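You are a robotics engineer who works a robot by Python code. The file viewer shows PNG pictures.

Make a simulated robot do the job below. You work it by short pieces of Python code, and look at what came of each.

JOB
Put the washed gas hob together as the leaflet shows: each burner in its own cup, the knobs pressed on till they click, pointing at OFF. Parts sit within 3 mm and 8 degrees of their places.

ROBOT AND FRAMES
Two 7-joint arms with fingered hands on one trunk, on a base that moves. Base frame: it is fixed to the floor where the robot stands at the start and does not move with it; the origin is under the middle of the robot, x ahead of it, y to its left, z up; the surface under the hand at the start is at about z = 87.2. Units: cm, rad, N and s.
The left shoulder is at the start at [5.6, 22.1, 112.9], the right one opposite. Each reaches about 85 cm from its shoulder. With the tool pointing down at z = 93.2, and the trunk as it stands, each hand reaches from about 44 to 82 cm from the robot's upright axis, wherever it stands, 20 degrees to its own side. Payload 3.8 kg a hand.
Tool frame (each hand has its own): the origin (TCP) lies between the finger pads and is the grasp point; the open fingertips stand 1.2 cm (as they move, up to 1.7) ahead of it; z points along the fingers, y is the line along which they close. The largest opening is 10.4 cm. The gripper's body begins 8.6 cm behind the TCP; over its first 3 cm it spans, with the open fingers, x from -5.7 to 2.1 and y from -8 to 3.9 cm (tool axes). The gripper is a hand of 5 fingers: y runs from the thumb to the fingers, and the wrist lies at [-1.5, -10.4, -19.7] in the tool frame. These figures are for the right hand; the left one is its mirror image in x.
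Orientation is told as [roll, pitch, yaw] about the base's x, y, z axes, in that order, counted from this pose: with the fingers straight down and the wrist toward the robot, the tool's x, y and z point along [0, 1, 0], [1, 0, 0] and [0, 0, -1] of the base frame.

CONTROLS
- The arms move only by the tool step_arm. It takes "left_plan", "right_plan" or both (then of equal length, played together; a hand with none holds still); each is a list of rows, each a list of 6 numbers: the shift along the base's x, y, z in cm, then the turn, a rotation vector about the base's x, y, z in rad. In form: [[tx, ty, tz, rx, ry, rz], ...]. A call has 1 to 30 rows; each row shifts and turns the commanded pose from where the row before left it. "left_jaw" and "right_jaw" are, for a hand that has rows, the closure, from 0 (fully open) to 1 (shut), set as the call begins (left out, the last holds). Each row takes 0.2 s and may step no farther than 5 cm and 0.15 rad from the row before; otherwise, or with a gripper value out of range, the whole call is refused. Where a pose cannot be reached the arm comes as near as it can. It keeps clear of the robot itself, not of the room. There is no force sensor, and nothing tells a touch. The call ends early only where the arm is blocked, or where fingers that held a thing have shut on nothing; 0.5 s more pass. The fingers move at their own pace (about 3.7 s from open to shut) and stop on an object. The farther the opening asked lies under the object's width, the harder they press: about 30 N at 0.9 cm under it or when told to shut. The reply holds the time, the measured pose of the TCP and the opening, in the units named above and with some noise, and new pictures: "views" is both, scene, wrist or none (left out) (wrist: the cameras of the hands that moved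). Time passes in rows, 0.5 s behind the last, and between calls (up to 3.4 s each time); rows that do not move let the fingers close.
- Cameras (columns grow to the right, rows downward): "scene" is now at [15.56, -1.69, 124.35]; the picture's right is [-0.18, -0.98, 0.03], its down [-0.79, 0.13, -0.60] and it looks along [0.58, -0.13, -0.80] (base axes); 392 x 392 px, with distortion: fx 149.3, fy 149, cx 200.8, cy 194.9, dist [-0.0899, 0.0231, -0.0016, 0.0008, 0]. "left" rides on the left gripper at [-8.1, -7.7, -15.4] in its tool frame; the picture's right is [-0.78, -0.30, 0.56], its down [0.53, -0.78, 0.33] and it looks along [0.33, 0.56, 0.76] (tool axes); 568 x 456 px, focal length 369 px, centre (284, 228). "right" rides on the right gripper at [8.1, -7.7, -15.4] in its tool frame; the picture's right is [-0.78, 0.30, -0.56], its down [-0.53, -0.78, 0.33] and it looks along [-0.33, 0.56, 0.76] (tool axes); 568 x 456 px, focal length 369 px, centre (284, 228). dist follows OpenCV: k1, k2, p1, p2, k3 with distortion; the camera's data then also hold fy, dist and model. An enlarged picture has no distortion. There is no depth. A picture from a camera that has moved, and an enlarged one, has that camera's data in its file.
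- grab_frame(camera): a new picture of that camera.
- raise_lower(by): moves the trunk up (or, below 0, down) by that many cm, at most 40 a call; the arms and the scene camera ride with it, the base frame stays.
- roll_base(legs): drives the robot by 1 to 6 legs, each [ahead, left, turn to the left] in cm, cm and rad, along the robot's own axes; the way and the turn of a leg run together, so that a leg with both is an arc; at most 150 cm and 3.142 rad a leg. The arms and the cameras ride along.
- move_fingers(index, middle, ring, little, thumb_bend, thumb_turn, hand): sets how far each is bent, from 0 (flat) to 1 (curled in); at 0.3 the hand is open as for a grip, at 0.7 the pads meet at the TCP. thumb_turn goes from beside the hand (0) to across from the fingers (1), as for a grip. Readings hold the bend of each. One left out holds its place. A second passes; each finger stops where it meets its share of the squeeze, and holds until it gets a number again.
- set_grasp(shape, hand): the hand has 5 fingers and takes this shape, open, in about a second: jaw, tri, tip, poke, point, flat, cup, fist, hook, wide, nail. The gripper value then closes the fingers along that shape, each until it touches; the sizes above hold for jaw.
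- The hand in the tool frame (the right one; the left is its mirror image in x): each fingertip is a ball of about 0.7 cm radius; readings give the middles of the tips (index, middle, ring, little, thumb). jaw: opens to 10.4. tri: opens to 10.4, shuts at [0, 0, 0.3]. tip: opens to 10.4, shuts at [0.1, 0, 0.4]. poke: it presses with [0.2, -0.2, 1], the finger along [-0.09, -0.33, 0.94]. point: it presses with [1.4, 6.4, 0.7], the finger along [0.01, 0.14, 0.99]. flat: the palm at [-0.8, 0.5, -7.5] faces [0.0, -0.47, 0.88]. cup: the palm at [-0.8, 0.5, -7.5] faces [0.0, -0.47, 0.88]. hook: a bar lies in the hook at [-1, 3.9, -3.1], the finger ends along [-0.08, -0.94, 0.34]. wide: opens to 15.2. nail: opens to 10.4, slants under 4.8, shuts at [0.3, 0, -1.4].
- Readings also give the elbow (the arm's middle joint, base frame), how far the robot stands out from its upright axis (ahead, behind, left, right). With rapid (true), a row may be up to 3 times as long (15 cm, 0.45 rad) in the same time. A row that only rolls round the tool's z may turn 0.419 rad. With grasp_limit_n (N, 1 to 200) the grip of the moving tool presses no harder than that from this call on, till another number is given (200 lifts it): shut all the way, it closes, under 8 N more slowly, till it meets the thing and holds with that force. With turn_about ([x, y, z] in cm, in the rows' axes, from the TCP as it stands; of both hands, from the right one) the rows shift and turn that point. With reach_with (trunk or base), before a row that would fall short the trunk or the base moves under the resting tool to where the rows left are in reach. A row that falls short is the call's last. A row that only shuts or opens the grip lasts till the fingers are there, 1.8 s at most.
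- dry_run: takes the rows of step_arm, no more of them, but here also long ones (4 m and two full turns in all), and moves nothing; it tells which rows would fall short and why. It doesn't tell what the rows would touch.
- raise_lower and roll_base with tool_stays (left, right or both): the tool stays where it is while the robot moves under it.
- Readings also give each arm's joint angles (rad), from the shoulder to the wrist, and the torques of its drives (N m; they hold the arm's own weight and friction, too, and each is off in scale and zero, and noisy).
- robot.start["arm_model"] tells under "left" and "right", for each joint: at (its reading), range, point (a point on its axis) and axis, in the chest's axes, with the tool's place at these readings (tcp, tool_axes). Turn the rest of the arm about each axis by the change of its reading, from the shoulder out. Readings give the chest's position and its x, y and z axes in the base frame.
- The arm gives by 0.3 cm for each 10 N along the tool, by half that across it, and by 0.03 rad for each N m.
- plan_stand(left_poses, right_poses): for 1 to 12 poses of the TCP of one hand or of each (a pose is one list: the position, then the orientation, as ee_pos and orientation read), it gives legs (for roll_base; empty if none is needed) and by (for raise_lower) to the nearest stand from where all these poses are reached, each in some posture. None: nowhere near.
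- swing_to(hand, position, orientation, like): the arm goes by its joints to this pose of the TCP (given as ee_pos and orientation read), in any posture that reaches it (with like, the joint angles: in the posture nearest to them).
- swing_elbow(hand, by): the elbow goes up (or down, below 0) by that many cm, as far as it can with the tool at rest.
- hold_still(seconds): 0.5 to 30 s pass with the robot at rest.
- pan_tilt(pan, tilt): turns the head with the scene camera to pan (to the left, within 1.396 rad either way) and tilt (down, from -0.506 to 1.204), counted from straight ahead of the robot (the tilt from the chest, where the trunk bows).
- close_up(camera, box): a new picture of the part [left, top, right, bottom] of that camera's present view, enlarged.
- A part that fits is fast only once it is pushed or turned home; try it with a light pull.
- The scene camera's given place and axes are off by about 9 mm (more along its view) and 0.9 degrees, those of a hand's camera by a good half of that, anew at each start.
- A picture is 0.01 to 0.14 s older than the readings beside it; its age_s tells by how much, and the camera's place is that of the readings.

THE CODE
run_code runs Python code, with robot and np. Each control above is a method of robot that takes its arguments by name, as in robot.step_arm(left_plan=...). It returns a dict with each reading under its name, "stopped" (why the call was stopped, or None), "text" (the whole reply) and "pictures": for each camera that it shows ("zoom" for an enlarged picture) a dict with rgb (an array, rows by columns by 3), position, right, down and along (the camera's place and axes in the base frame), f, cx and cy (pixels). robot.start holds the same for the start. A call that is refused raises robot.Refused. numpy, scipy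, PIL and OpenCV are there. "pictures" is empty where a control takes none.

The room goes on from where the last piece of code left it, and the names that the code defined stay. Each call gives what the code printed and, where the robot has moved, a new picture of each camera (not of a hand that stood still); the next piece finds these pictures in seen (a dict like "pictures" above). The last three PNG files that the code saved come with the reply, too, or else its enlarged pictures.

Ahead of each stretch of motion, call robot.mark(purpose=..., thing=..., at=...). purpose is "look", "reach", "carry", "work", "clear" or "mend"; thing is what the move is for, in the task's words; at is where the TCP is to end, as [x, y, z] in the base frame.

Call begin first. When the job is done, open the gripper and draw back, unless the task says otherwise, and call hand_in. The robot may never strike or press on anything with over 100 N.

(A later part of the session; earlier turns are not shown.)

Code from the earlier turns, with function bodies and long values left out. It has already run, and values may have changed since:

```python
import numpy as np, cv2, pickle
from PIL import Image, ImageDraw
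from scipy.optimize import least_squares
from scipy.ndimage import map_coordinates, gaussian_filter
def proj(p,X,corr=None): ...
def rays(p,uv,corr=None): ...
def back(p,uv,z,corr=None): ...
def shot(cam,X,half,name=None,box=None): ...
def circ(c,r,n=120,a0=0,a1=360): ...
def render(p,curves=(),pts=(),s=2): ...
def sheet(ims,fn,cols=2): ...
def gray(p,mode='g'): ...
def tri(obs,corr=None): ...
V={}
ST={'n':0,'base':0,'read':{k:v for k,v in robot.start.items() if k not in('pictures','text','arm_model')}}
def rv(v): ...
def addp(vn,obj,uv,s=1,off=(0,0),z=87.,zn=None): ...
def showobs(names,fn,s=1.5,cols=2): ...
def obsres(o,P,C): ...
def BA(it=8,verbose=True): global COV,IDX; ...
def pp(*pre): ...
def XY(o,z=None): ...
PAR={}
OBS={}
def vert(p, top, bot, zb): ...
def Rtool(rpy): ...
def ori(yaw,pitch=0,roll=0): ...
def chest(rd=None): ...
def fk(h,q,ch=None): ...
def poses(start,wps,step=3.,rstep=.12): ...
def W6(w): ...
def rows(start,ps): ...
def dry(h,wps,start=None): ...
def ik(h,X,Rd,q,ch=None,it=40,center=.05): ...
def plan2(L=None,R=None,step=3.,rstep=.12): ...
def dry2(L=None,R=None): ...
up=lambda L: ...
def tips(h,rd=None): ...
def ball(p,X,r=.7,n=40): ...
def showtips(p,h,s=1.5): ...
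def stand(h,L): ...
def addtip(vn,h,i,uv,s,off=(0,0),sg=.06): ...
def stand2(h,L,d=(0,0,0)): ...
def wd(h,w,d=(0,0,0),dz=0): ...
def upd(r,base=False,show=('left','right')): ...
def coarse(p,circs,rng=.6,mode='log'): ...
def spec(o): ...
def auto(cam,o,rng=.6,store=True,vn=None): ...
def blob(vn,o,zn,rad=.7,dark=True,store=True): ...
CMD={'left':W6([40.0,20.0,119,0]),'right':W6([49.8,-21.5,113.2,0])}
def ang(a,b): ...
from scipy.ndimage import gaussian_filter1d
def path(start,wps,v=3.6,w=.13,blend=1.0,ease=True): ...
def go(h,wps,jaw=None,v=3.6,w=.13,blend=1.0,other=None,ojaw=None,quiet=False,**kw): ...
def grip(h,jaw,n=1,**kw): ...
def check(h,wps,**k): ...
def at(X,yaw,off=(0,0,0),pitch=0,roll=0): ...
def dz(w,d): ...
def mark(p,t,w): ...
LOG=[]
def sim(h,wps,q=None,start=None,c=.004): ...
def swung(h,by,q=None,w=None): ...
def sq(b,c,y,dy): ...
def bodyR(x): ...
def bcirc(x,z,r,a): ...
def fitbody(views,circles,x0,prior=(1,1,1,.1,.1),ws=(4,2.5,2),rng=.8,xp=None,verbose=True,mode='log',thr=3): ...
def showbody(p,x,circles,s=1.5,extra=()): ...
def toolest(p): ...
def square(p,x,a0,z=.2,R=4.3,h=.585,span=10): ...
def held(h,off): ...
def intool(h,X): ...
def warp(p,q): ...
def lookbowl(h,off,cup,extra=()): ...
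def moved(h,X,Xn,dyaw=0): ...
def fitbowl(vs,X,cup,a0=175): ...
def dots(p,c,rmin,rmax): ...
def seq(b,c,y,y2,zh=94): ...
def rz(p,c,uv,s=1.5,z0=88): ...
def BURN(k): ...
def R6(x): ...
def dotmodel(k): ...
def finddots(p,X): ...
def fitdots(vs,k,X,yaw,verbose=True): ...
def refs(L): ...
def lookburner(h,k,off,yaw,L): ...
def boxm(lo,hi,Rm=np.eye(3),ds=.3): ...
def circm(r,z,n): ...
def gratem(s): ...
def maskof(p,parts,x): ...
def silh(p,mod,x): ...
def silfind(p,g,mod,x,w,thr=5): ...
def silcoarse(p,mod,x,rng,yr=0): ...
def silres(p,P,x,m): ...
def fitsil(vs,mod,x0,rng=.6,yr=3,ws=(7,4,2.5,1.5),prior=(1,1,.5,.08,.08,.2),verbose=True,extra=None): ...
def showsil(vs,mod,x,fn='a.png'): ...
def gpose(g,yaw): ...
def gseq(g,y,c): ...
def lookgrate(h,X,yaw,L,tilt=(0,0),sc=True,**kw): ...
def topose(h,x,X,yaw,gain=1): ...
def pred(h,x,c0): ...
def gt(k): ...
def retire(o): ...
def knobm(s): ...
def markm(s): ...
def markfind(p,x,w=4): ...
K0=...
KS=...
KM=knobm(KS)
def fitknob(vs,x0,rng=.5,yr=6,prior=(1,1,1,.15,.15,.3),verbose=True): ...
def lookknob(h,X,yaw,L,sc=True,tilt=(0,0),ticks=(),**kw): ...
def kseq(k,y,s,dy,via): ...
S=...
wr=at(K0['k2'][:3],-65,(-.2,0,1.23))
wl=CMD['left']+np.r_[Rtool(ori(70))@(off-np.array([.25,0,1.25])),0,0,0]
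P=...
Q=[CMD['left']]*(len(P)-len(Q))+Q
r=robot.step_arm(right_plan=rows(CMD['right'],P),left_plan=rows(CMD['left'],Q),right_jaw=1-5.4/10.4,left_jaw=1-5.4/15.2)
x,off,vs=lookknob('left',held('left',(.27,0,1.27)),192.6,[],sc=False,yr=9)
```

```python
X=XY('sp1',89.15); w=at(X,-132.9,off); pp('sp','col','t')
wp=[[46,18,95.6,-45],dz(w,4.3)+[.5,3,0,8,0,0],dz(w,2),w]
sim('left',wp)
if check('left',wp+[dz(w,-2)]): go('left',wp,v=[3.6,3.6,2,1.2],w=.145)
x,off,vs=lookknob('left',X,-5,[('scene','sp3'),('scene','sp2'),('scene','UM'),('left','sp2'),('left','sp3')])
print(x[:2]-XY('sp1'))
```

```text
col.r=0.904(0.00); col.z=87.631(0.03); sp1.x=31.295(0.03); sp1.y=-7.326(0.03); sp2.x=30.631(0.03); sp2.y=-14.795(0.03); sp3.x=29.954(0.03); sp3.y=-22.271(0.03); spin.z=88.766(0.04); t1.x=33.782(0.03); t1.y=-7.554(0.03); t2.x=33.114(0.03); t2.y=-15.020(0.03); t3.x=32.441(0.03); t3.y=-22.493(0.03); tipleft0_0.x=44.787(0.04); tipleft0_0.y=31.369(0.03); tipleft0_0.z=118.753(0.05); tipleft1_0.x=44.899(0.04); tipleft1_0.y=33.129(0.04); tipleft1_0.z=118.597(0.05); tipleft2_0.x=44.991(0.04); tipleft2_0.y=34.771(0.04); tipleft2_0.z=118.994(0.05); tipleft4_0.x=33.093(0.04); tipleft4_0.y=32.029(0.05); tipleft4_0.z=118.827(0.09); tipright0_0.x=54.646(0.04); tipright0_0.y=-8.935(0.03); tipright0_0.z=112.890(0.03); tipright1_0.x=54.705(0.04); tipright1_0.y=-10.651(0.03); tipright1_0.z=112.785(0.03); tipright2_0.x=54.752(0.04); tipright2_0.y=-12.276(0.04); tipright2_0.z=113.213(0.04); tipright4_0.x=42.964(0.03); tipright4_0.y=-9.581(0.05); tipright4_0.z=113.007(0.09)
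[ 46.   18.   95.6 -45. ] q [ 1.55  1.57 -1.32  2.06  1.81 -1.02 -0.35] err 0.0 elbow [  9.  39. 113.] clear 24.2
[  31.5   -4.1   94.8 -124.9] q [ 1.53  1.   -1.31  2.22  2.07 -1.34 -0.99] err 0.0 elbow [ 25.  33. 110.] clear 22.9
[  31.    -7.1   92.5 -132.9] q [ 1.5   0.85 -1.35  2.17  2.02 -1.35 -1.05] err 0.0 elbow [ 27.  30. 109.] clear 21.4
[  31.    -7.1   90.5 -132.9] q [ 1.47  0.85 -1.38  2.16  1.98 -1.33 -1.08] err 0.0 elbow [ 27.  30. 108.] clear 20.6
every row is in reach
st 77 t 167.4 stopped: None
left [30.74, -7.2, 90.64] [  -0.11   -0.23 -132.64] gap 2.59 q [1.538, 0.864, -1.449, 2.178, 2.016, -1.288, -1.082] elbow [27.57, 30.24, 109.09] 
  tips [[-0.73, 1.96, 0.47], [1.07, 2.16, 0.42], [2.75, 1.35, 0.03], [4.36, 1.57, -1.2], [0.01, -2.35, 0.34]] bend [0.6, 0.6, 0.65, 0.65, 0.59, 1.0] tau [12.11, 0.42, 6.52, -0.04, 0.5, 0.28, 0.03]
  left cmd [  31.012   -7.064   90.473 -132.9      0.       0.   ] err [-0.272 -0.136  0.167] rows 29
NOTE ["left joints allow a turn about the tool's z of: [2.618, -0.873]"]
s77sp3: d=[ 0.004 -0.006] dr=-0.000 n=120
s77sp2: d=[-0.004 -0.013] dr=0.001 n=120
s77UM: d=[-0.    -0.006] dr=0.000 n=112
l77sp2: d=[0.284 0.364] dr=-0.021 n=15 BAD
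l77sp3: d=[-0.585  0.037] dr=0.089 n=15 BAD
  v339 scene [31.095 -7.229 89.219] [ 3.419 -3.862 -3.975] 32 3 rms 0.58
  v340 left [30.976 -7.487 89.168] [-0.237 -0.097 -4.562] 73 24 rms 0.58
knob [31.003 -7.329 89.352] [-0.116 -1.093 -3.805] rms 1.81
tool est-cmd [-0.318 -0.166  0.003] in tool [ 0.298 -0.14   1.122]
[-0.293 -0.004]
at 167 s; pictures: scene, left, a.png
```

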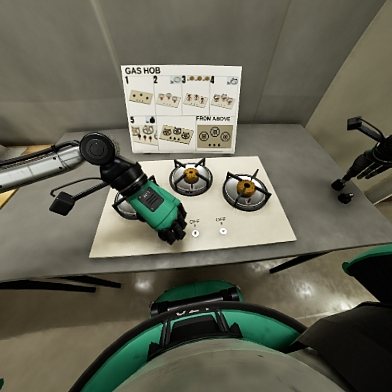

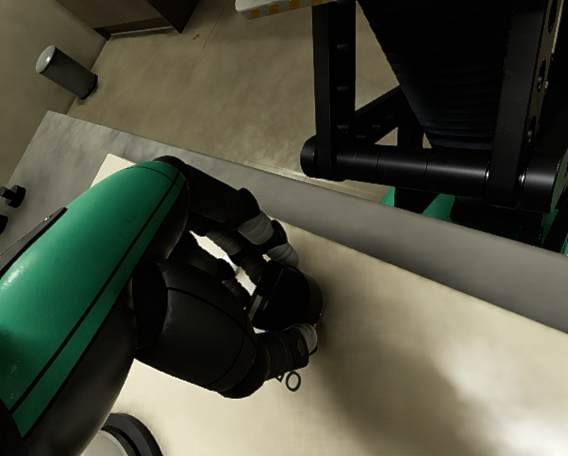

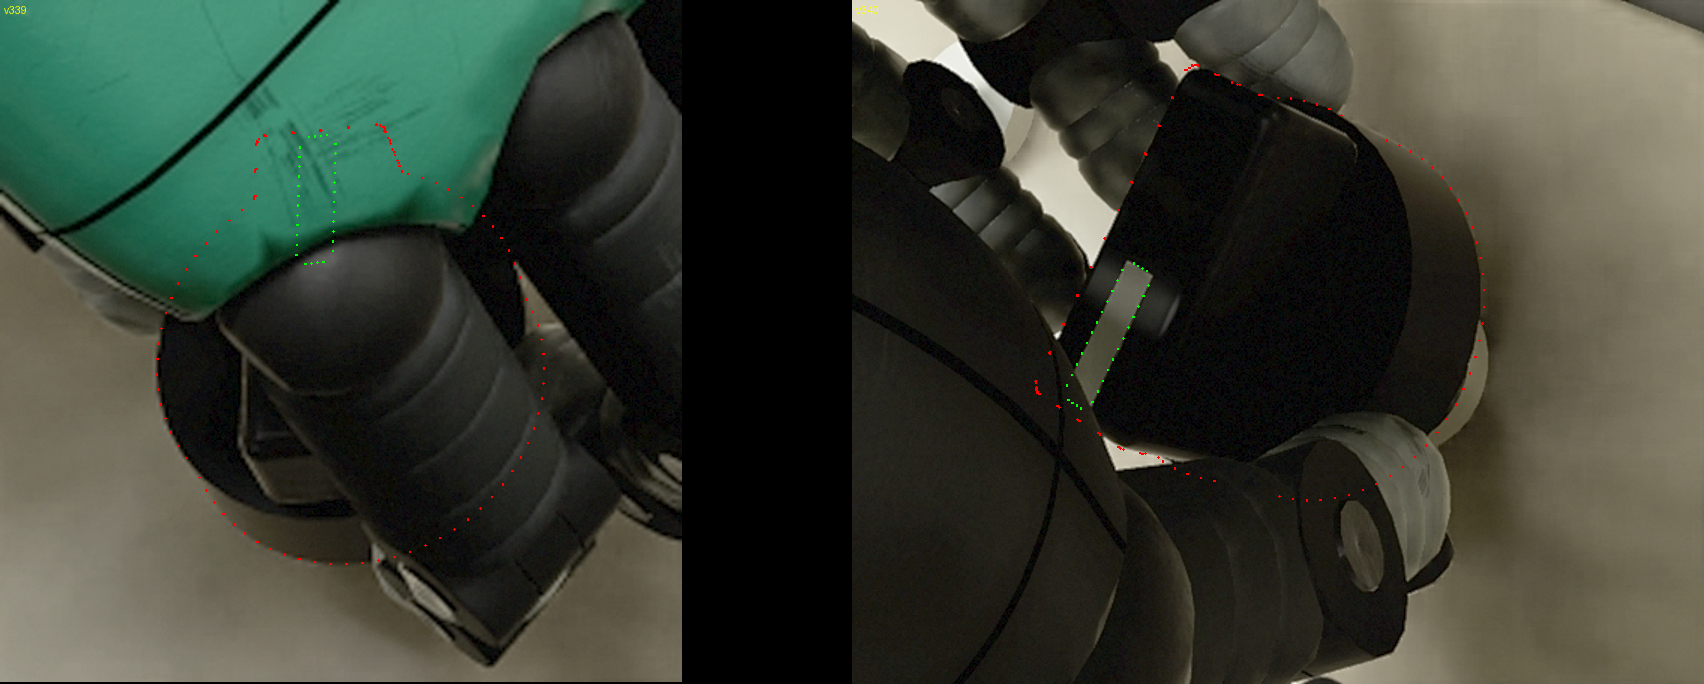

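```python
def oblob(p,o,store=True):
    X=XY(o,PAR['hob.z']); g=p['rgb'].astype(float).mean(2); m=np.zeros(g.shape,np.uint8)
    cv2.fillPoly(m,[proj(p,circ(X,.6,24)).astype(np.int32)],1); v=g[m>0]; th=(np.percentile(v,8)+np.percentile(v,80))/2
    n,lab,st,cen=cv2.connectedComponentsWithStats((g>th).astype(np.uint8),connectivity=4); cen=cen+.5
    k=1+np.argmin(np.linalg.norm(cen[1:]-proj(p,X),axis=1)+1e3*((st[1:,4]<20)|(st[1:,4]>20000))); d=(back(p,cen[k],X[2])-X)[:2]; print(p['name'],o,d,st[k,4])
    if store and np.linalg.norm(d)<.45: OBS[(p['name'],o,'p')]=('p',p['name'],[o+'.x',o+'.y','hob.z'],cen[k])
O1=back(V['s0sp1'],np.array([282,962-784])/2,87.2)[:2]
for i in '123':
    PAR[f'O{i}.x'],PAR[f'O{i}.y']=O1+XY('t'+i)-XY('t1')
    for st in (0,1,42,73): 
        if f's{st}sp{i}' in V: oblob(V[f's{st}sp{i}'],'O'+i)
p=shot('left',XY('O1',87.2),1.5); oblob(p,'O1'); BA(verbose=False)
xl=fitknob([vs[1]],np.r_[X,0,0,np.radians(-5)]); print(toolest(vs[1])[0]-CMD['left'][:3])
xs_=fitknob([vs[0]],xl,rng=.3,yr=0,prior=(1,1,.01,.001,.001,.001))
print('sp1',XY('sp1'))
cs=[circ(XY(s,z),.9,60) for s in('sp1','sp2') for z in(PAR['hob.z'],PAR['col.z'])]
sheet([render(p,[XY('O1',87.22)],s=1.5),render(vs[1],cs,s=1.5)],'b.png')
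```

```text
s0sp1 O1 [-0.02 -0.  ] 653
s1sp1 O1 [-0.034  0.009] 830
s42sp1 O1 [-0.067  0.012] 755
s73sp1 O1 [-0.058  0.015] 777
s0sp2 O2 [-0.015 -0.007] 621
s1sp2 O2 [-0.024 -0.002] 828
s0sp3 O3 [-0.026 -0.022] 611
s1sp3 O3 [-0.022 -0.01 ] 790
s42sp3 O3 [-0.022 -0.01 ] 809
s73sp3 O3 [-0.021 -0.011] 814
v346 O1 [-0.1   -0.128] 6300
  v340 left [31.034 -7.374 89.151] [-0.48  -0.241 -4.635] 69 24 rms 0.58
[-0.263 -0.075 -0.04 ]
  v339 scene [31.061 -7.296 89.152] [-0.421 -0.287 -4.557] 28 2 rms 0.54
sp1 [31.288 -7.33 ]
at 167 s; pictures: a.png, b.png
```

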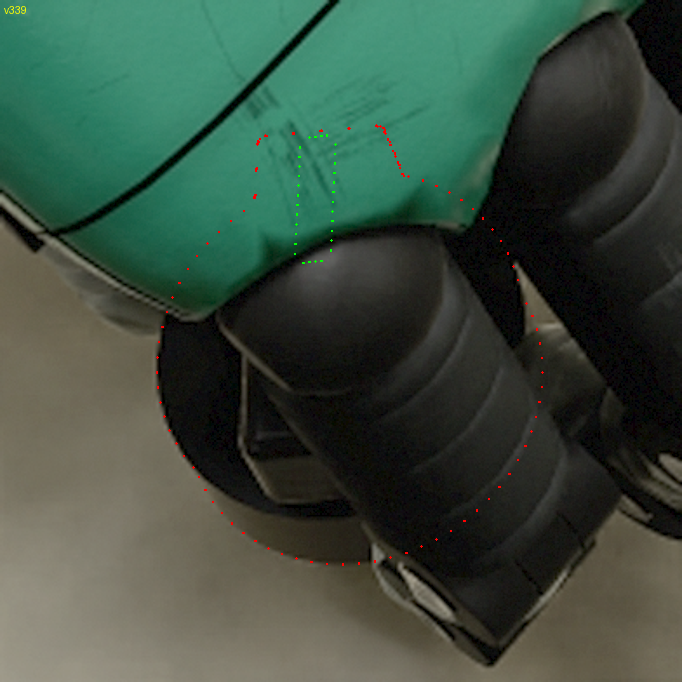

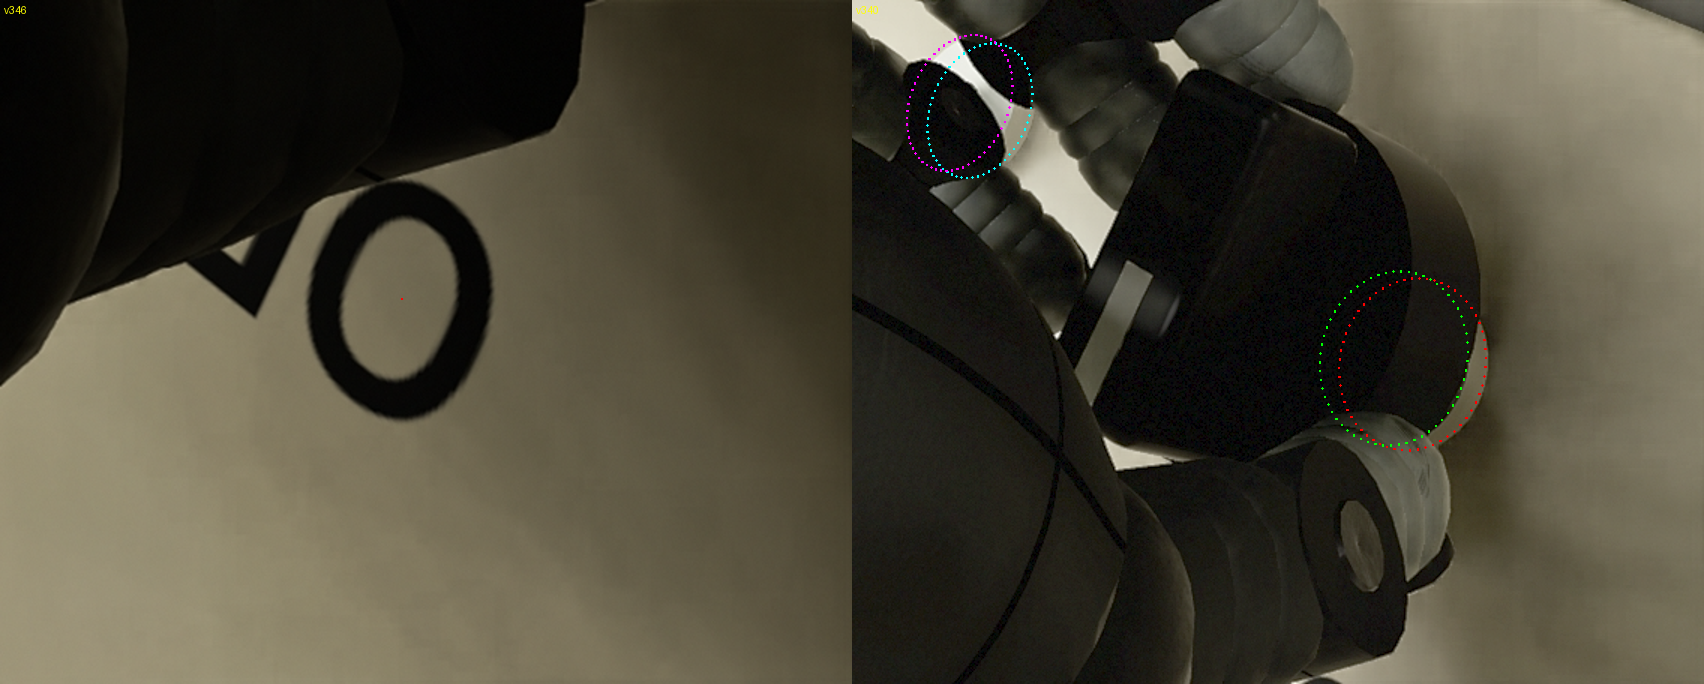

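```python
def knobat(h,X,s,Os,L,yaw=-5,ticks=(),**kw):
    vs=[shot('scene',X+[0,0,1.2],3.2),shot(h,X+[0,0,1.2],3.2)]
    for o in Os: oblob(shot(h,XY(o,87.2),1.5),o)
    for t in ticks: blob(shot(h,XY(t,87.2),1.5)['name'],t,'hob.z')
    refs(L)
    xl=fitknob([vs[1]],np.r_[X,0,0,np.radians(yaw)],**kw); t,R=toolest(vs[1]); off=R.T@(xl[:3]-t)
    xs_=fitknob([vs[0]],xl,rng=.3,yr=0,prior=(1,1,.01,.001,.001,.001))
    P,e=tri([(vs[0],proj(vs[0],xs_[:3])),(vs[1],proj(vs[1],xl[:3]))]); x=np.r_[P,xl[3:]]
    print('KNOB',P,np.degrees(x[3:]),'gap',e,'off spindle',P[:2]-XY(s),'over collar',round(P[2]-PAR['col.z'],3),'in tool',off,'tool est-cmd',t+P-xl[:3]-CMD[h][:3])
    sheet([render(p,pts=[silh(p,KM,y)[1],silh(p,markm(KS),y)[1]],s=1.5*(1.16 if p['cam']=='scene' else 1)) for p,y in zip(vs,(xs_,xl))],'a.png')
    return x,off,vs
go('left',[CMD['left']+[.24,-.02,-.3,-.4,0,0]],v=.2,blend=.4)
LS=[('scene','sp3'),('scene','sp2'),('scene','UM')]
x,off,vs=knobat('left',XY('sp1',88.93),'sp1',['O1'],LS)
```

```text
st 78 t 168.3 stopped: None
left [31.0, -7.14, 90.22] [  -0.11   -0.23 -133.27] gap 2.59 q [1.532, 0.857, -1.452, 2.164, 2.012, -1.292, -1.098] elbow [27.66, 30.37, 108.71] 
  tips [[-0.73, 1.96, 0.47], [1.07, 2.16, 0.42], [2.75, 1.35, 0.03], [4.36, 1.57, -1.2], [0.01, -2.35, 0.34]] bend [0.6, 0.6, 0.65, 0.65, 0.59, 1.0] tau [11.95, -0.72, 6.76, -0.37, 0.49, 0.19, 0.03]
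  left cmd [  31.252   -7.084   90.173 -133.3      0.       0.   ] err [-0.252 -0.056  0.047] rows 3
NOTE ["left joints allow a turn about the tool's z of: [2.618, -0.873]"]
v349 O1 [-0.022 -0.096] 6347
s78sp3: d=[0.002 0.   ] dr=-0.000 n=120
s78sp2: d=[-0.005 -0.006] dr=0.001 n=120
s78UM: d=[-0.003  0.001] dr=0.000 n=112
  v348 left [31.268 -7.377 88.913] [-0.53  -0.35  -4.974] 81 22 rms 0.57
  v347 scene [31.297 -7.361 88.91 ] [-0.502 -0.327 -4.995] 23 0 rms 0.41
KNOB [31.274 -7.363 88.941] [-0.502 -0.326 -4.995] gap [0.009 0.009] off spindle [-0.01 -0.03] over collar 1.307 in tool [ 0.373 -0.031  1.281] tool est-cmd [-0.265 -0.046  0.05 ]
at 168 s; pictures: scene, left, a.png
```

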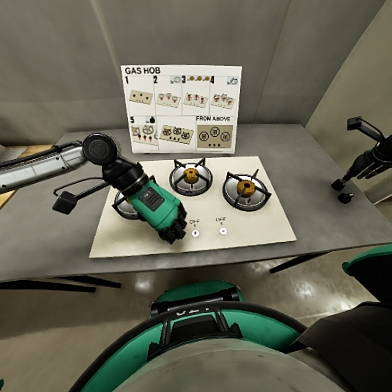

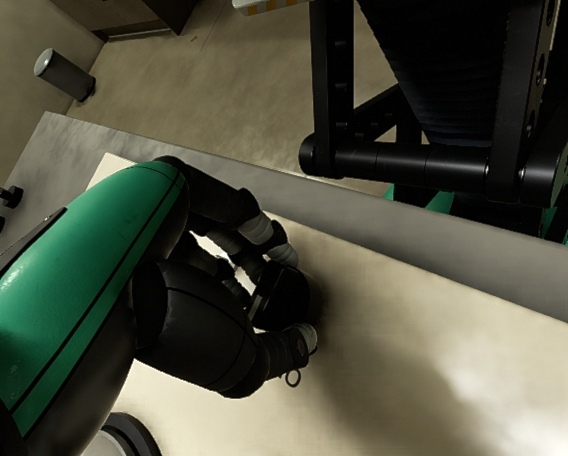

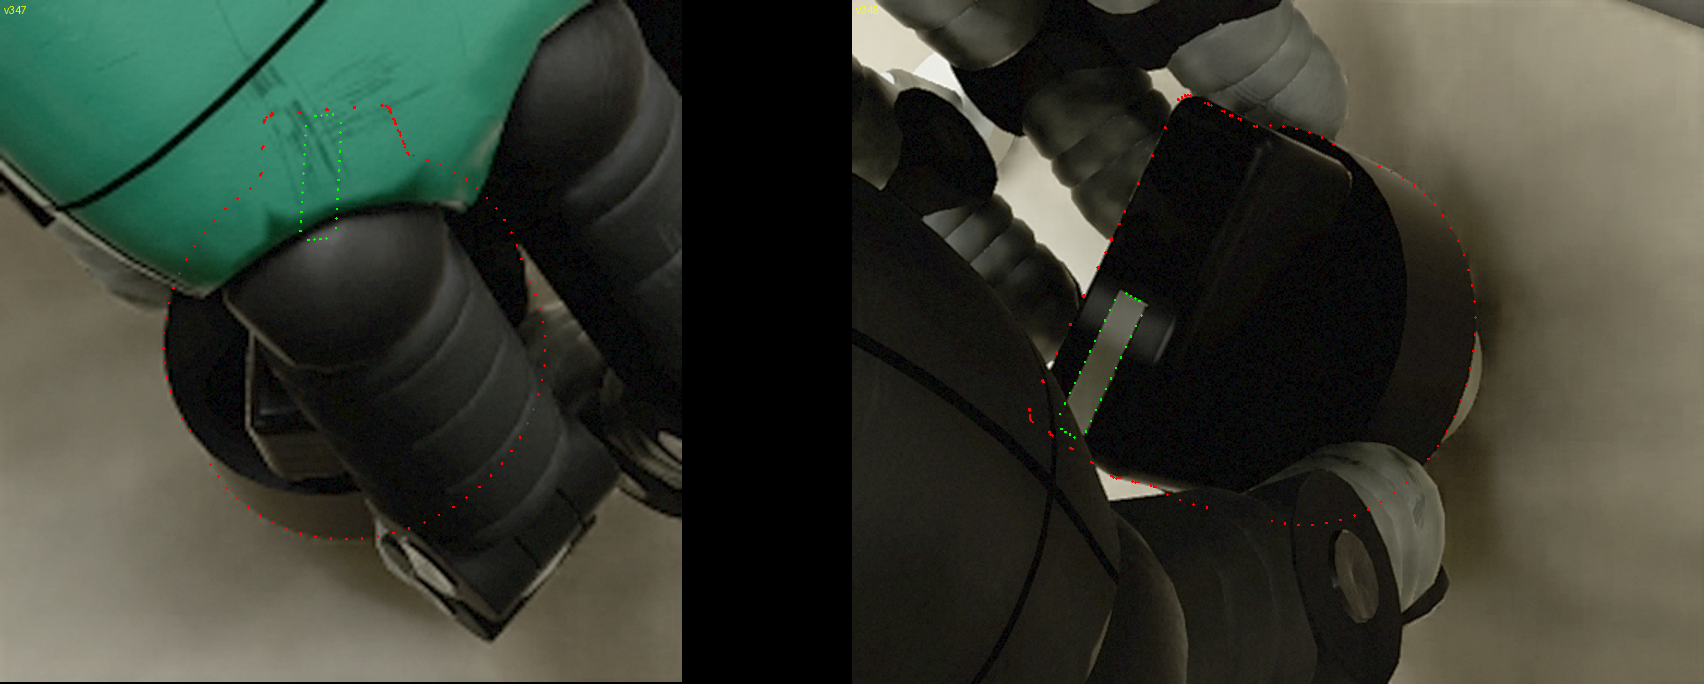

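```python
mark('work','press the left knob on',dz(CMD['left'],-1.9))
go('left',[CMD['left']+[0,.02,-1.3,0,0,0]],v=.35,blend=.4)
x,off,vs=knobat('left',XY('sp1',87.85),'sp1',['O1'],LS)
def force(h,rd,rd0):
    p,R,pts,axs=fk(h,rd[h+'_joint angles']); J=np.cross(axs,p-pts)/100
    return np.linalg.lstsq(J,np.array(rd[h+'_joint torques'])-np.array(rd0[h+'_joint torques']),rcond=None)[0]
rd0=LOG[-2]; print('force',force('left',LOG[-1],rd0))
```

```text
st 79 t 169.5 stopped: None
left [31.11, -7.17, 88.92] [  -0.11   -0.23 -133.27] gap 2.6 q [1.51, 0.853, -1.466, 2.157, 1.986, -1.278, -1.11] elbow [27.47, 30.16, 108.21] 
  tips [[-0.73, 1.96, 0.47], [1.07, 2.16, 0.42], [2.75, 1.35, 0.03], [4.36, 1.57, -1.2], [0.01, -2.35, 0.34]] bend [0.6, 0.6, 0.65, 0.65, 0.59, 1.0] tau [11.61, -0.43, 6.21, -0.47, 0.21, 0.28, -0.01]
  left cmd [  31.252   -7.064   88.873 -133.3      0.       0.   ] err [-0.142 -0.106  0.047] rows 5
NOTE ["left joints allow a turn about the tool's z of: [2.618, -0.873]"]
v355 O1 [0.182 0.062] 3411
s79sp3: d=[ 0.005 -0.005] dr=0.001 n=120
s79sp2: d=[ 0.    -0.006] dr=0.001 n=120
s79UM: d=[ 0.002 -0.005] dr=0.000 n=112
  v354 left [31.204 -7.407 87.757] [ 0.425 -0.219 -4.29 ] 66 25 rms 0.59
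  v353 scene [31.334 -7.367 87.76 ] [ 0.346 -0.14  -4.374] 18 0 rms 0.44
KNOB [31.24  -7.365 87.865] [ 0.345 -0.139 -4.374] gap [0.051 0.051] off spindle [-0.055 -0.03 ] over collar 0.232 in tool [ 0.358 -0.031  1.293] tool est-cmd [-0.287 -0.076  0.286]
force [ 0.285  0.178 -1.831]
at 170 s; pictures: scene, left, a.png
```

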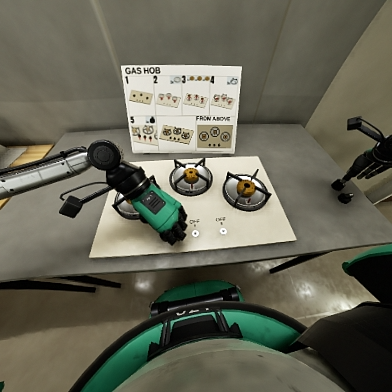

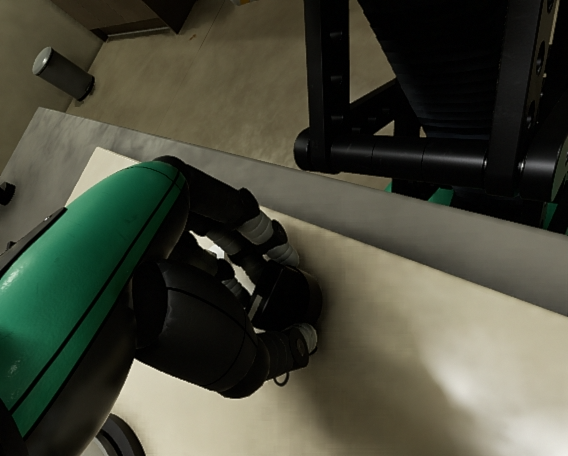

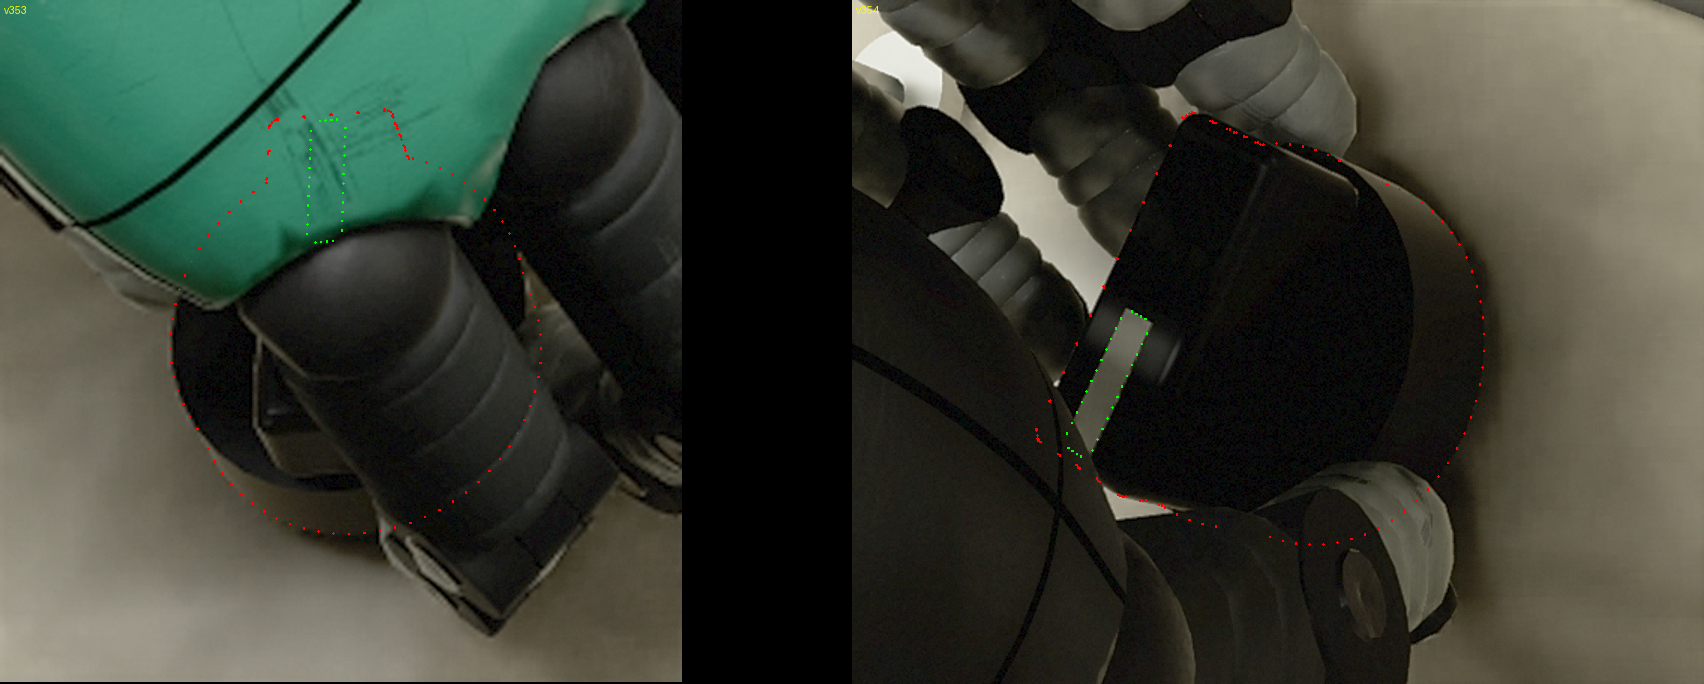

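```python
OBS.pop(('v355','O1','p'))
def rect(p,c,half=1.3,n=131):
    s=np.linspace(-half,half,n); G=np.stack(np.meshgrid(s,s,indexing='ij'),-1)+c[:2]; S=proj(p,np.dstack([G,np.full((n,n),PAR['hob.z'])]))
    return map_coordinates(gray(p,'log'),[S[...,1]-.5,S[...,0]-.5],order=1,mode='nearest')
def oedges(p,o):
    g=rect(p,XY(o)); a=np.linspace(0,2*np.pi,48,endpoint=False); r=np.arange(5,34,.1); U=np.c_[np.cos(a),np.sin(a)]; S=65+U[:,None]*r[None,:,None]
    d=np.gradient(gaussian_filter1d(map_coordinates(g,[S[...,0],S[...,1]],order=1),5,axis=1),axis=1); out=[]
    for k,sg in ((d.argmin(1),-1),(d.argmax(1),1)):
        P=U*r[k][:,None]*.02; T=np.roll(P,-1,0)-np.roll(P,1,0); N=np.c_[T[:,1],-T[:,0]]; out.append((P,sg*N/np.linalg.norm(N,axis=1)[:,None]))
    return np.r_[out[0][0],out[1][0]],np.r_[out[0][1],out[1][1]]
OP,ON=oedges(V['v346'],'O1'); OP-=OP[:48].mean(0)
def oblob(p,o,store=True):
    g=gaussian_filter(rect(p,XY(o)),1); s=np.arange(-.45,.451,.01); D=np.stack(np.meshgrid(s,s),-1).reshape(-1,1,2)
    f=lambda P:map_coordinates(g,[65+P[...,0]/.02,65+P[...,1]/.02],order=1)
    sc=np.tanh((f(D+OP+ON*.025)-f(D+OP-ON*.025))/80).sum(1); d=D[sc.argmax(),0]; print(p['name'],o,d,'score',sc.max().round(1))
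    if store and sc.max()>15: OBS[(p['name'],o,'p')]=('p',p['name'],[o+'.x',o+'.y','hob.z'],proj(p,np.r_[XY(o)+d,PAR['hob.z']]))
def onaxis(p,X,s):
    o,d=rays(p,proj(p,X)); t=((XY(s)-o[:2])@d[:2])/(d[:2]@d[:2]); return round((o+d*t)[2]-PAR['col.z'],3)
oblob(V['v349'],'O1',False)
x,off,vs=knobat('left',XY('sp1',87.8),'sp1',['O1'],LS); print('on axis',[onaxis(p,x[:3],'sp1') for p in vs])
go('left',[dz(CMD['left'],-.85)],v=.25,blend=.4,grasp_limit_n=30)
x,off,vs=knobat('left',XY('sp1',87.7),'sp1',['O1'],LS); print('on axis',[onaxis(p,x[:3],'sp1') for p in vs]); print('force',force('left',LOG[-1],rd0))
```

```text
v349 O1 [ 0.   -0.01] score 59.1
v361 O1 [-0.11 -0.09] score 39.6
s79sp3: d=[0.002 0.001] dr=0.001 n=120
s79sp2: d=[-0.002  0.   ] dr=0.001 n=120
s79UM: d=[-0.  0.] dr=0.000 n=112
  v360 left [31.285 -7.328 87.769] [-0.058  0.227 -4.986] 68 25 rms 0.57
  v359 scene [31.443 -7.404 87.768] [-0.051  0.267 -5.008] 15 5 rms 0.75
KNOB [31.358 -7.377 87.77 ] [-0.052  0.266 -5.007] gap [0.084 0.084] off spindle [ 0.071 -0.041] over collar 0.136 in tool [ 0.337 -0.026  1.266] tool est-cmd [-0.152 -0.1    0.165]
on axis [np.float64(0.259), np.float64(0.203)]
st 80 t 171.0 stopped: None
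left [31.05, -7.19, 88.64] [   0.06   -0.4  -133.27] gap 2.6 q [1.501, 0.853, -1.468, 2.154, 1.977, -1.274, -1.117] elbow [27.67, 30.05, 108.21] 
  tips [[-0.74, 1.86, 0.44], [1.09, 1.98, 0.42], [2.75, 1.35, 0.03], [4.36, 1.57, -1.2], [-0.17, -2.33, 0.33]] bend [0.61, 0.61, 0.65, 0.65, 0.58, 1.0] tau [8.14, -0.4, 1.74, -0.96, -1.31, 0.27, -0.07]
  left cmd [  31.252   -7.064   88.023 -133.3      0.       0.   ] err [-0.202 -0.126  0.617] rows 5
NOTE ["left joints allow a turn about the tool's z of: [2.618, -0.873]"]
v364 O1 [ 0.08 -0.11] score 36.0
s80sp3: d=[0.006 0.004] dr=-0.000 n=120
s80sp2: d=[-0.     0.002] dr=0.001 n=120
s80UM: d=[0.    0.007] dr=0.000 n=111
  v363 left [31.245 -7.111 87.754] [ 2.036 -0.175 -4.001] 48 20 rms 0.67
  v362 scene [31.495 -7.298 87.763] [ 2.129 -0.254 -3.889] 16 1 rms 0.58
KNOB [31.382 -7.238 87.688] [ 2.129 -0.256 -3.891] gap [0.145 0.145] off spindle [0.093 0.103] over collar 0.054 in tool [ 0.159 -0.217  0.925] tool est-cmd [-0.133 -0.221  0.591]
on axis [np.float64(0.334), np.float64(-0.083)]
force [  0.052  -1.725 -16.815]
at 171 s; pictures: scene, left, a.png
```

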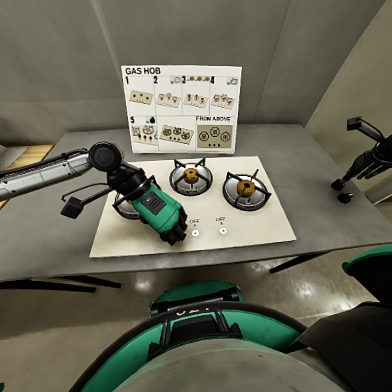

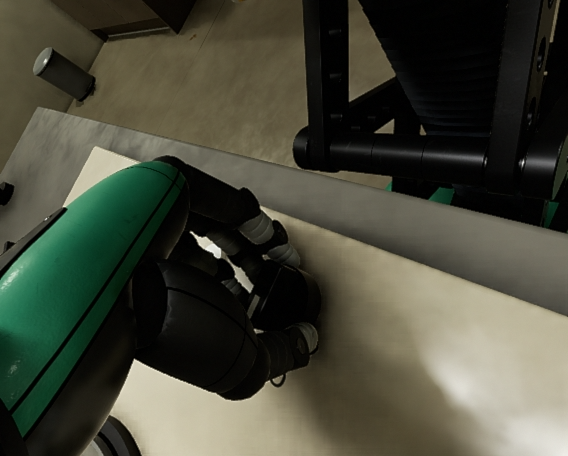

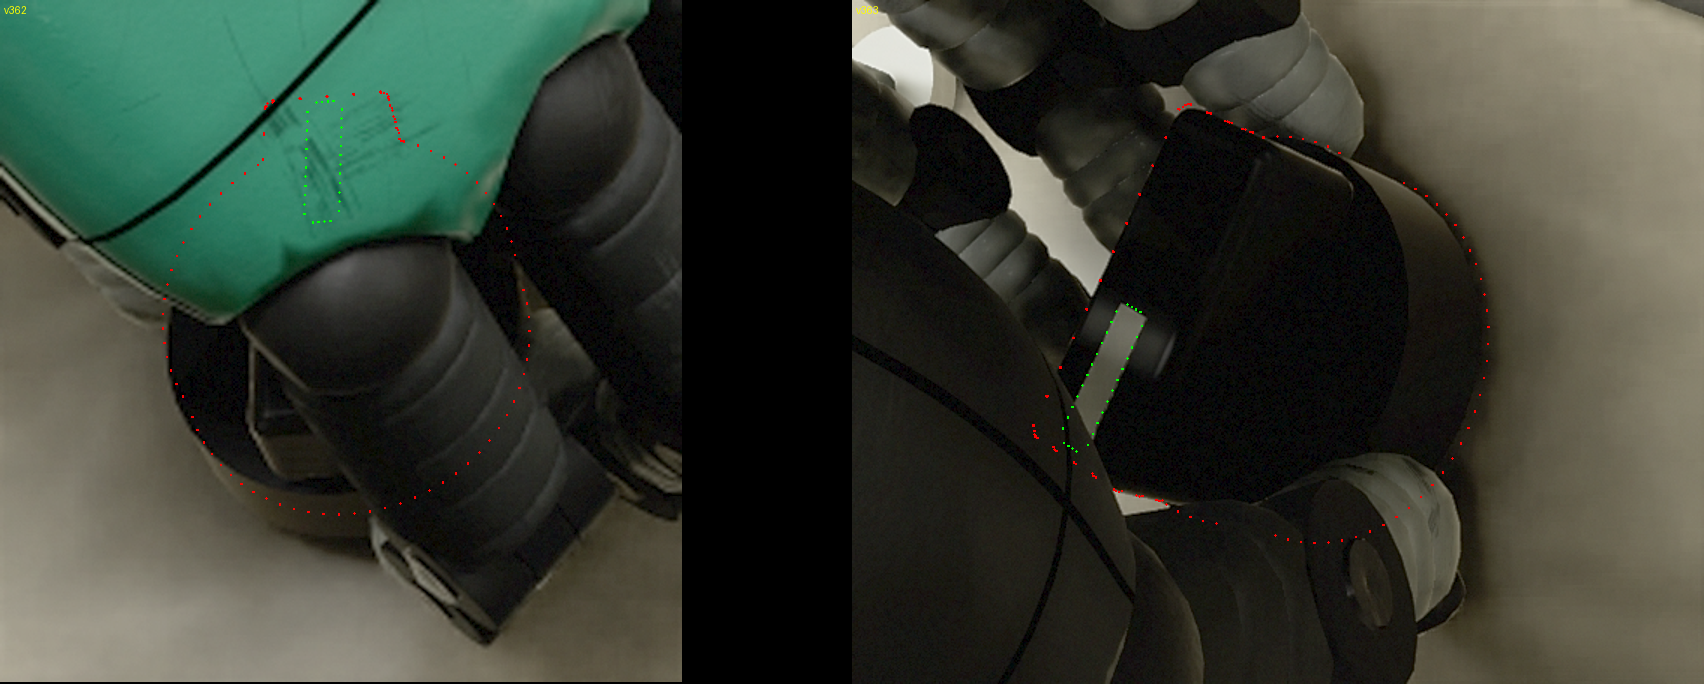

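```python
def markfit(p,s,z=87.7):
    MM=markm(KS); x=np.r_[XY(s,z),0,0,np.radians(-5)]; mk6=lambda v:np.r_[v[0],v[1],z,0,0,v[2]]; v=x[[0,1,5]]
    q=dict(p); q['rgb']=255-p['rgb']; v=silcoarse(q,MM,x,.4,3)[[0,1,5]]
    for w in (5,3,2):
        mk=markfind(p,mk6(v),w); v=least_squares(lambda v:silres(p,MM[1],mk6(v),mk),v,loss='cauchy',f_scale=.5).x
    o,d=rays(p,proj(p,np.r_[v[:2],z+KS[9]])); t=((XY(s)-o[:2])@d[:2])/(d[:2]@d[:2]); Q=o+d*t
    print(p['name'],p['cam'],'st',p['st'],'mark off',v[:2]-XY(s),'yaw',np.degrees(v[2]).round(1),'-> over collar',round(Q[2]-KS[9]-PAR['col.z'],3),'side',(Q[:2]-XY(s)),len(mk[0]))
    return mk6(v)
for n in ['v348','v354','v360','v363']: markfit(V[n],'sp1',88.9 if n=='v348' else 87.7)
def anag(p,q,s=1.5):
    a=(warp(p,q).mean(2)/255)**.5*255; b=(q['rgb'].mean(2)/255)**.5*255
    return Image.fromarray(np.dstack([a,b,b]).astype(np.uint8)).resize((int(a.shape[1]*s),int(a.shape[0]*s)),Image.BICUBIC)
sheet([anag(V['v359'],V['v362'],1.75),anag(V['v360'],V['v363'])],'a.png')
```

```text
v348 left st 78 mark off [-0.034 -0.035] yaw -5.1 -> over collar 1.305 side [-0.036 -0.002] 22
v354 left st 79 mark off [ 0.011 -0.055] yaw -4.3 -> over collar 0.132 side [0.007 0.001] 25
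v360 left st 79 mark off [ 0.011 -0.054] yaw -4.4 -> over collar 0.131 side [0.007 0.001] 25
v363 left st 80 mark off [-0.03   0.085] yaw -4.1 -> over collar -0.039 side [-0.024 -0.002] 24
at 171 s; pictures: a.png
```

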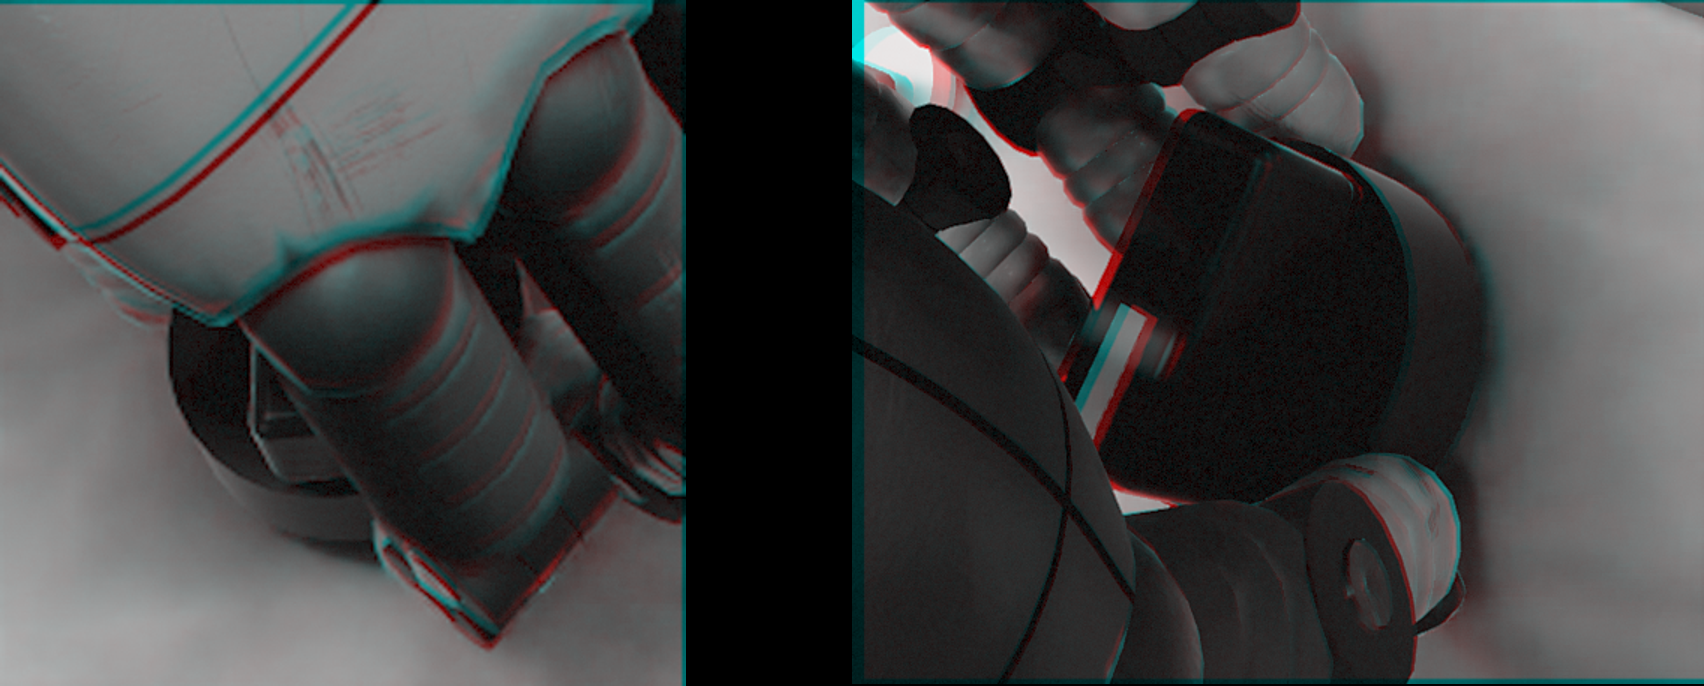

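```python
def zsteps(h,L,**kw):
    r=upd(robot.step_arm(**{h+'_plan':[[0,0,float(d),0,0,0] for d in L]},**kw),show=[h]); CMD[h]=dz(CMD[h],sum(L)); ST['read']['cmd']={k:c.copy() for k,c in CMD.items()}; LOG.append(ST['read'])
    print(' cmd',CMD[h],'err',np.array(r[h+'_ee_pos'])-CMD[h][:3],'force',force(h,ST['read'],rd0))
def height(h,s,Os,L,ticks=()):
    vs=[shot('scene',XY(s,88.9),3.2),shot(h,XY(s,88.9),3.2)]
    for o in Os: oblob(shot(h,XY(o,87.2),1.5),o)
    for t in ticks: blob(shot(h,XY(t,87.2),1.5)['name'],t,'hob.z')
    refs(L); markfit(vs[1],s); return vs
zsteps('left',[-.2,-.15,0,0,.35,.35,.3,.2,.1])
v3=height('left','sp1',['O1'],LS)
sheet([anag(V['v362'],v3[0],1.75),anag(V['v363'],v3[1])],'a.png')
```

```text
st 81 t 173.3 stopped: None
left [30.98, -7.09, 89.03] [  -0.11   -0.23 -133.33] gap 2.58 q [1.517, 0.857, -1.48, 2.157, 1.988, -1.271, -1.117] elbow [27.37, 30.25, 108.39] 
  tips [[-0.58, 2.0, 0.43], [1.14, 2.03, 0.43], [2.75, 1.35, 0.03], [4.36, 1.57, -1.2], [0.0, -2.37, 0.27]] bend [0.6, 0.59, 0.65, 0.65, 0.58, 1.0] tau [13.54, -0.26, 8.02, -0.27, 0.66, 0.64, 0.04]
 cmd [  31.252   -7.064   88.973 -133.3      0.       0.   ] err [-0.272 -0.026  0.057] force [0.978 0.851 4.683]
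v370 O1 [ 0.01 -0.16] score 37.3
s81sp3: d=[ 0.011 -0.   ] dr=0.001 n=120
s81sp2: d=[ 0.005 -0.002] dr=0.000 n=120
s81UM: d=[0.005 0.001] dr=0.001 n=112
v369 left st 81 mark off [-0.012  0.098] yaw -4.4 -> over collar -0.056 side [-0.005 -0.   ] 26
at 173 s; pictures: scene, a.png
```

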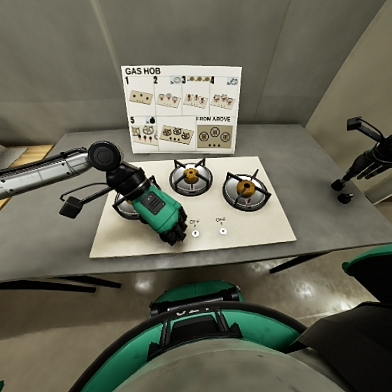

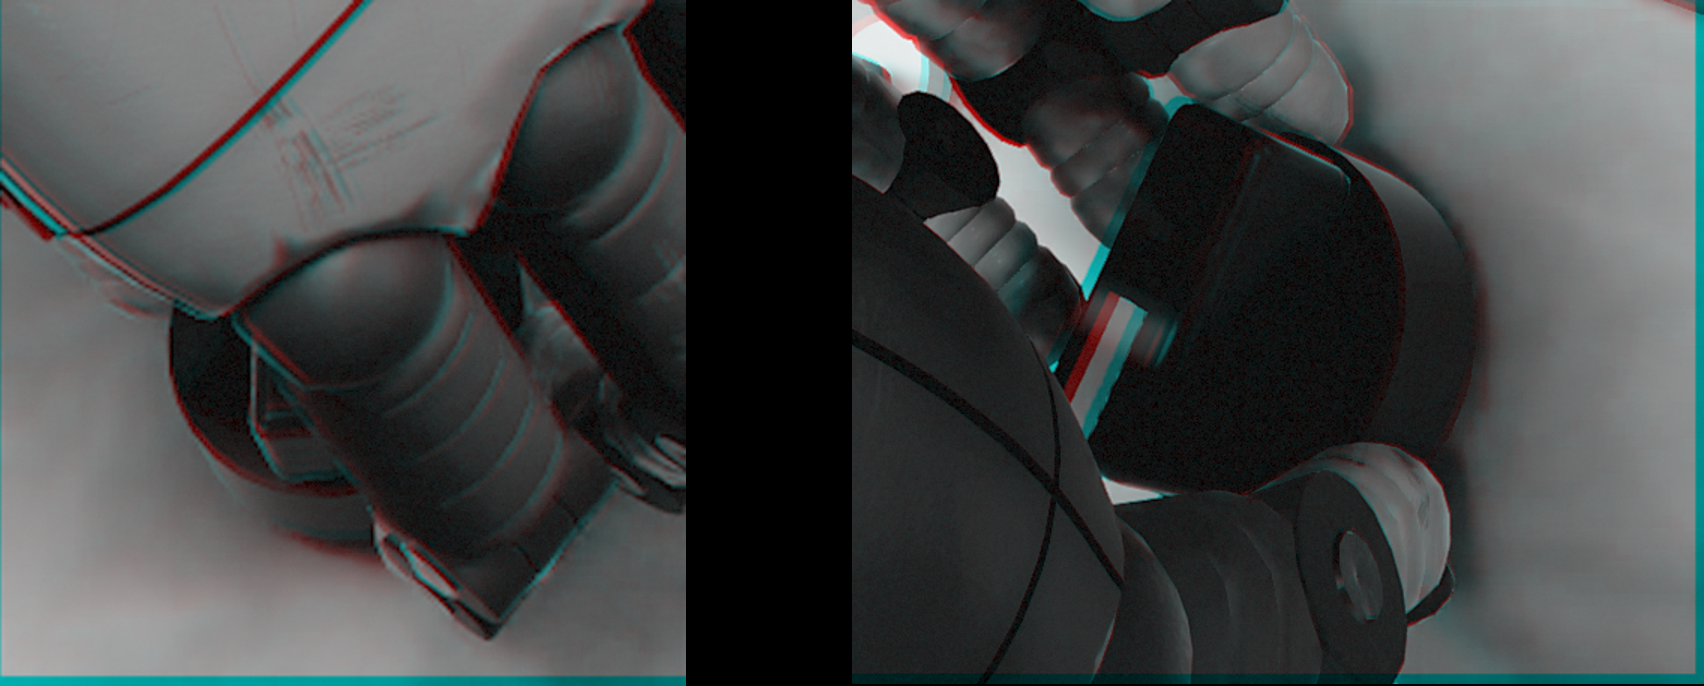

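```python
zsteps('left',[.1,.1])
v4=height('left','sp1',['O1'],LS)
sheet([anag(v3[0],v4[0],1.75),anag(v3[1],v4[1])],'a.png')
```

```text
st 82 t 174.3 stopped: None
left [31.08, -7.2, 89.21] [   0.     -0.23 -133.16] gap 2.48 q [1.522, 0.855, -1.477, 2.157, 1.993, -1.274, -1.112] elbow [27.83, 30.25, 108.42] 
  tips [[-0.74, 1.95, 0.49], [1.14, 2.03, 0.43], [2.75, 1.35, 0.03], [4.36, 1.57, -1.2], [0.0, -2.37, 0.27]] bend [0.59, 0.6, 0.65, 0.65, 0.58, 1.0] tau [12.32, -0.65, 6.47, 0.17, 0.52, 0.39, 0.11]
 cmd [  31.252   -7.064   89.173 -133.3      0.       0.   ] err [-0.172 -0.136  0.037] force [-0.728  0.372  0.741]
v376 O1 [ 0.2  -0.16] score 43.4
s82sp3: d=[0.01  0.005] dr=0.000 n=120
s82sp2: d=[0.006 0.003] dr=0.001 n=120
s82UM: d=[0.007 0.005] dr=0.000 n=112
v375 left st 82 mark off [ 0.028 -0.262] yaw -3.3 -> over collar 0.381 side [0.009 0.001] 25
at 174 s; pictures: scene, a.png
```

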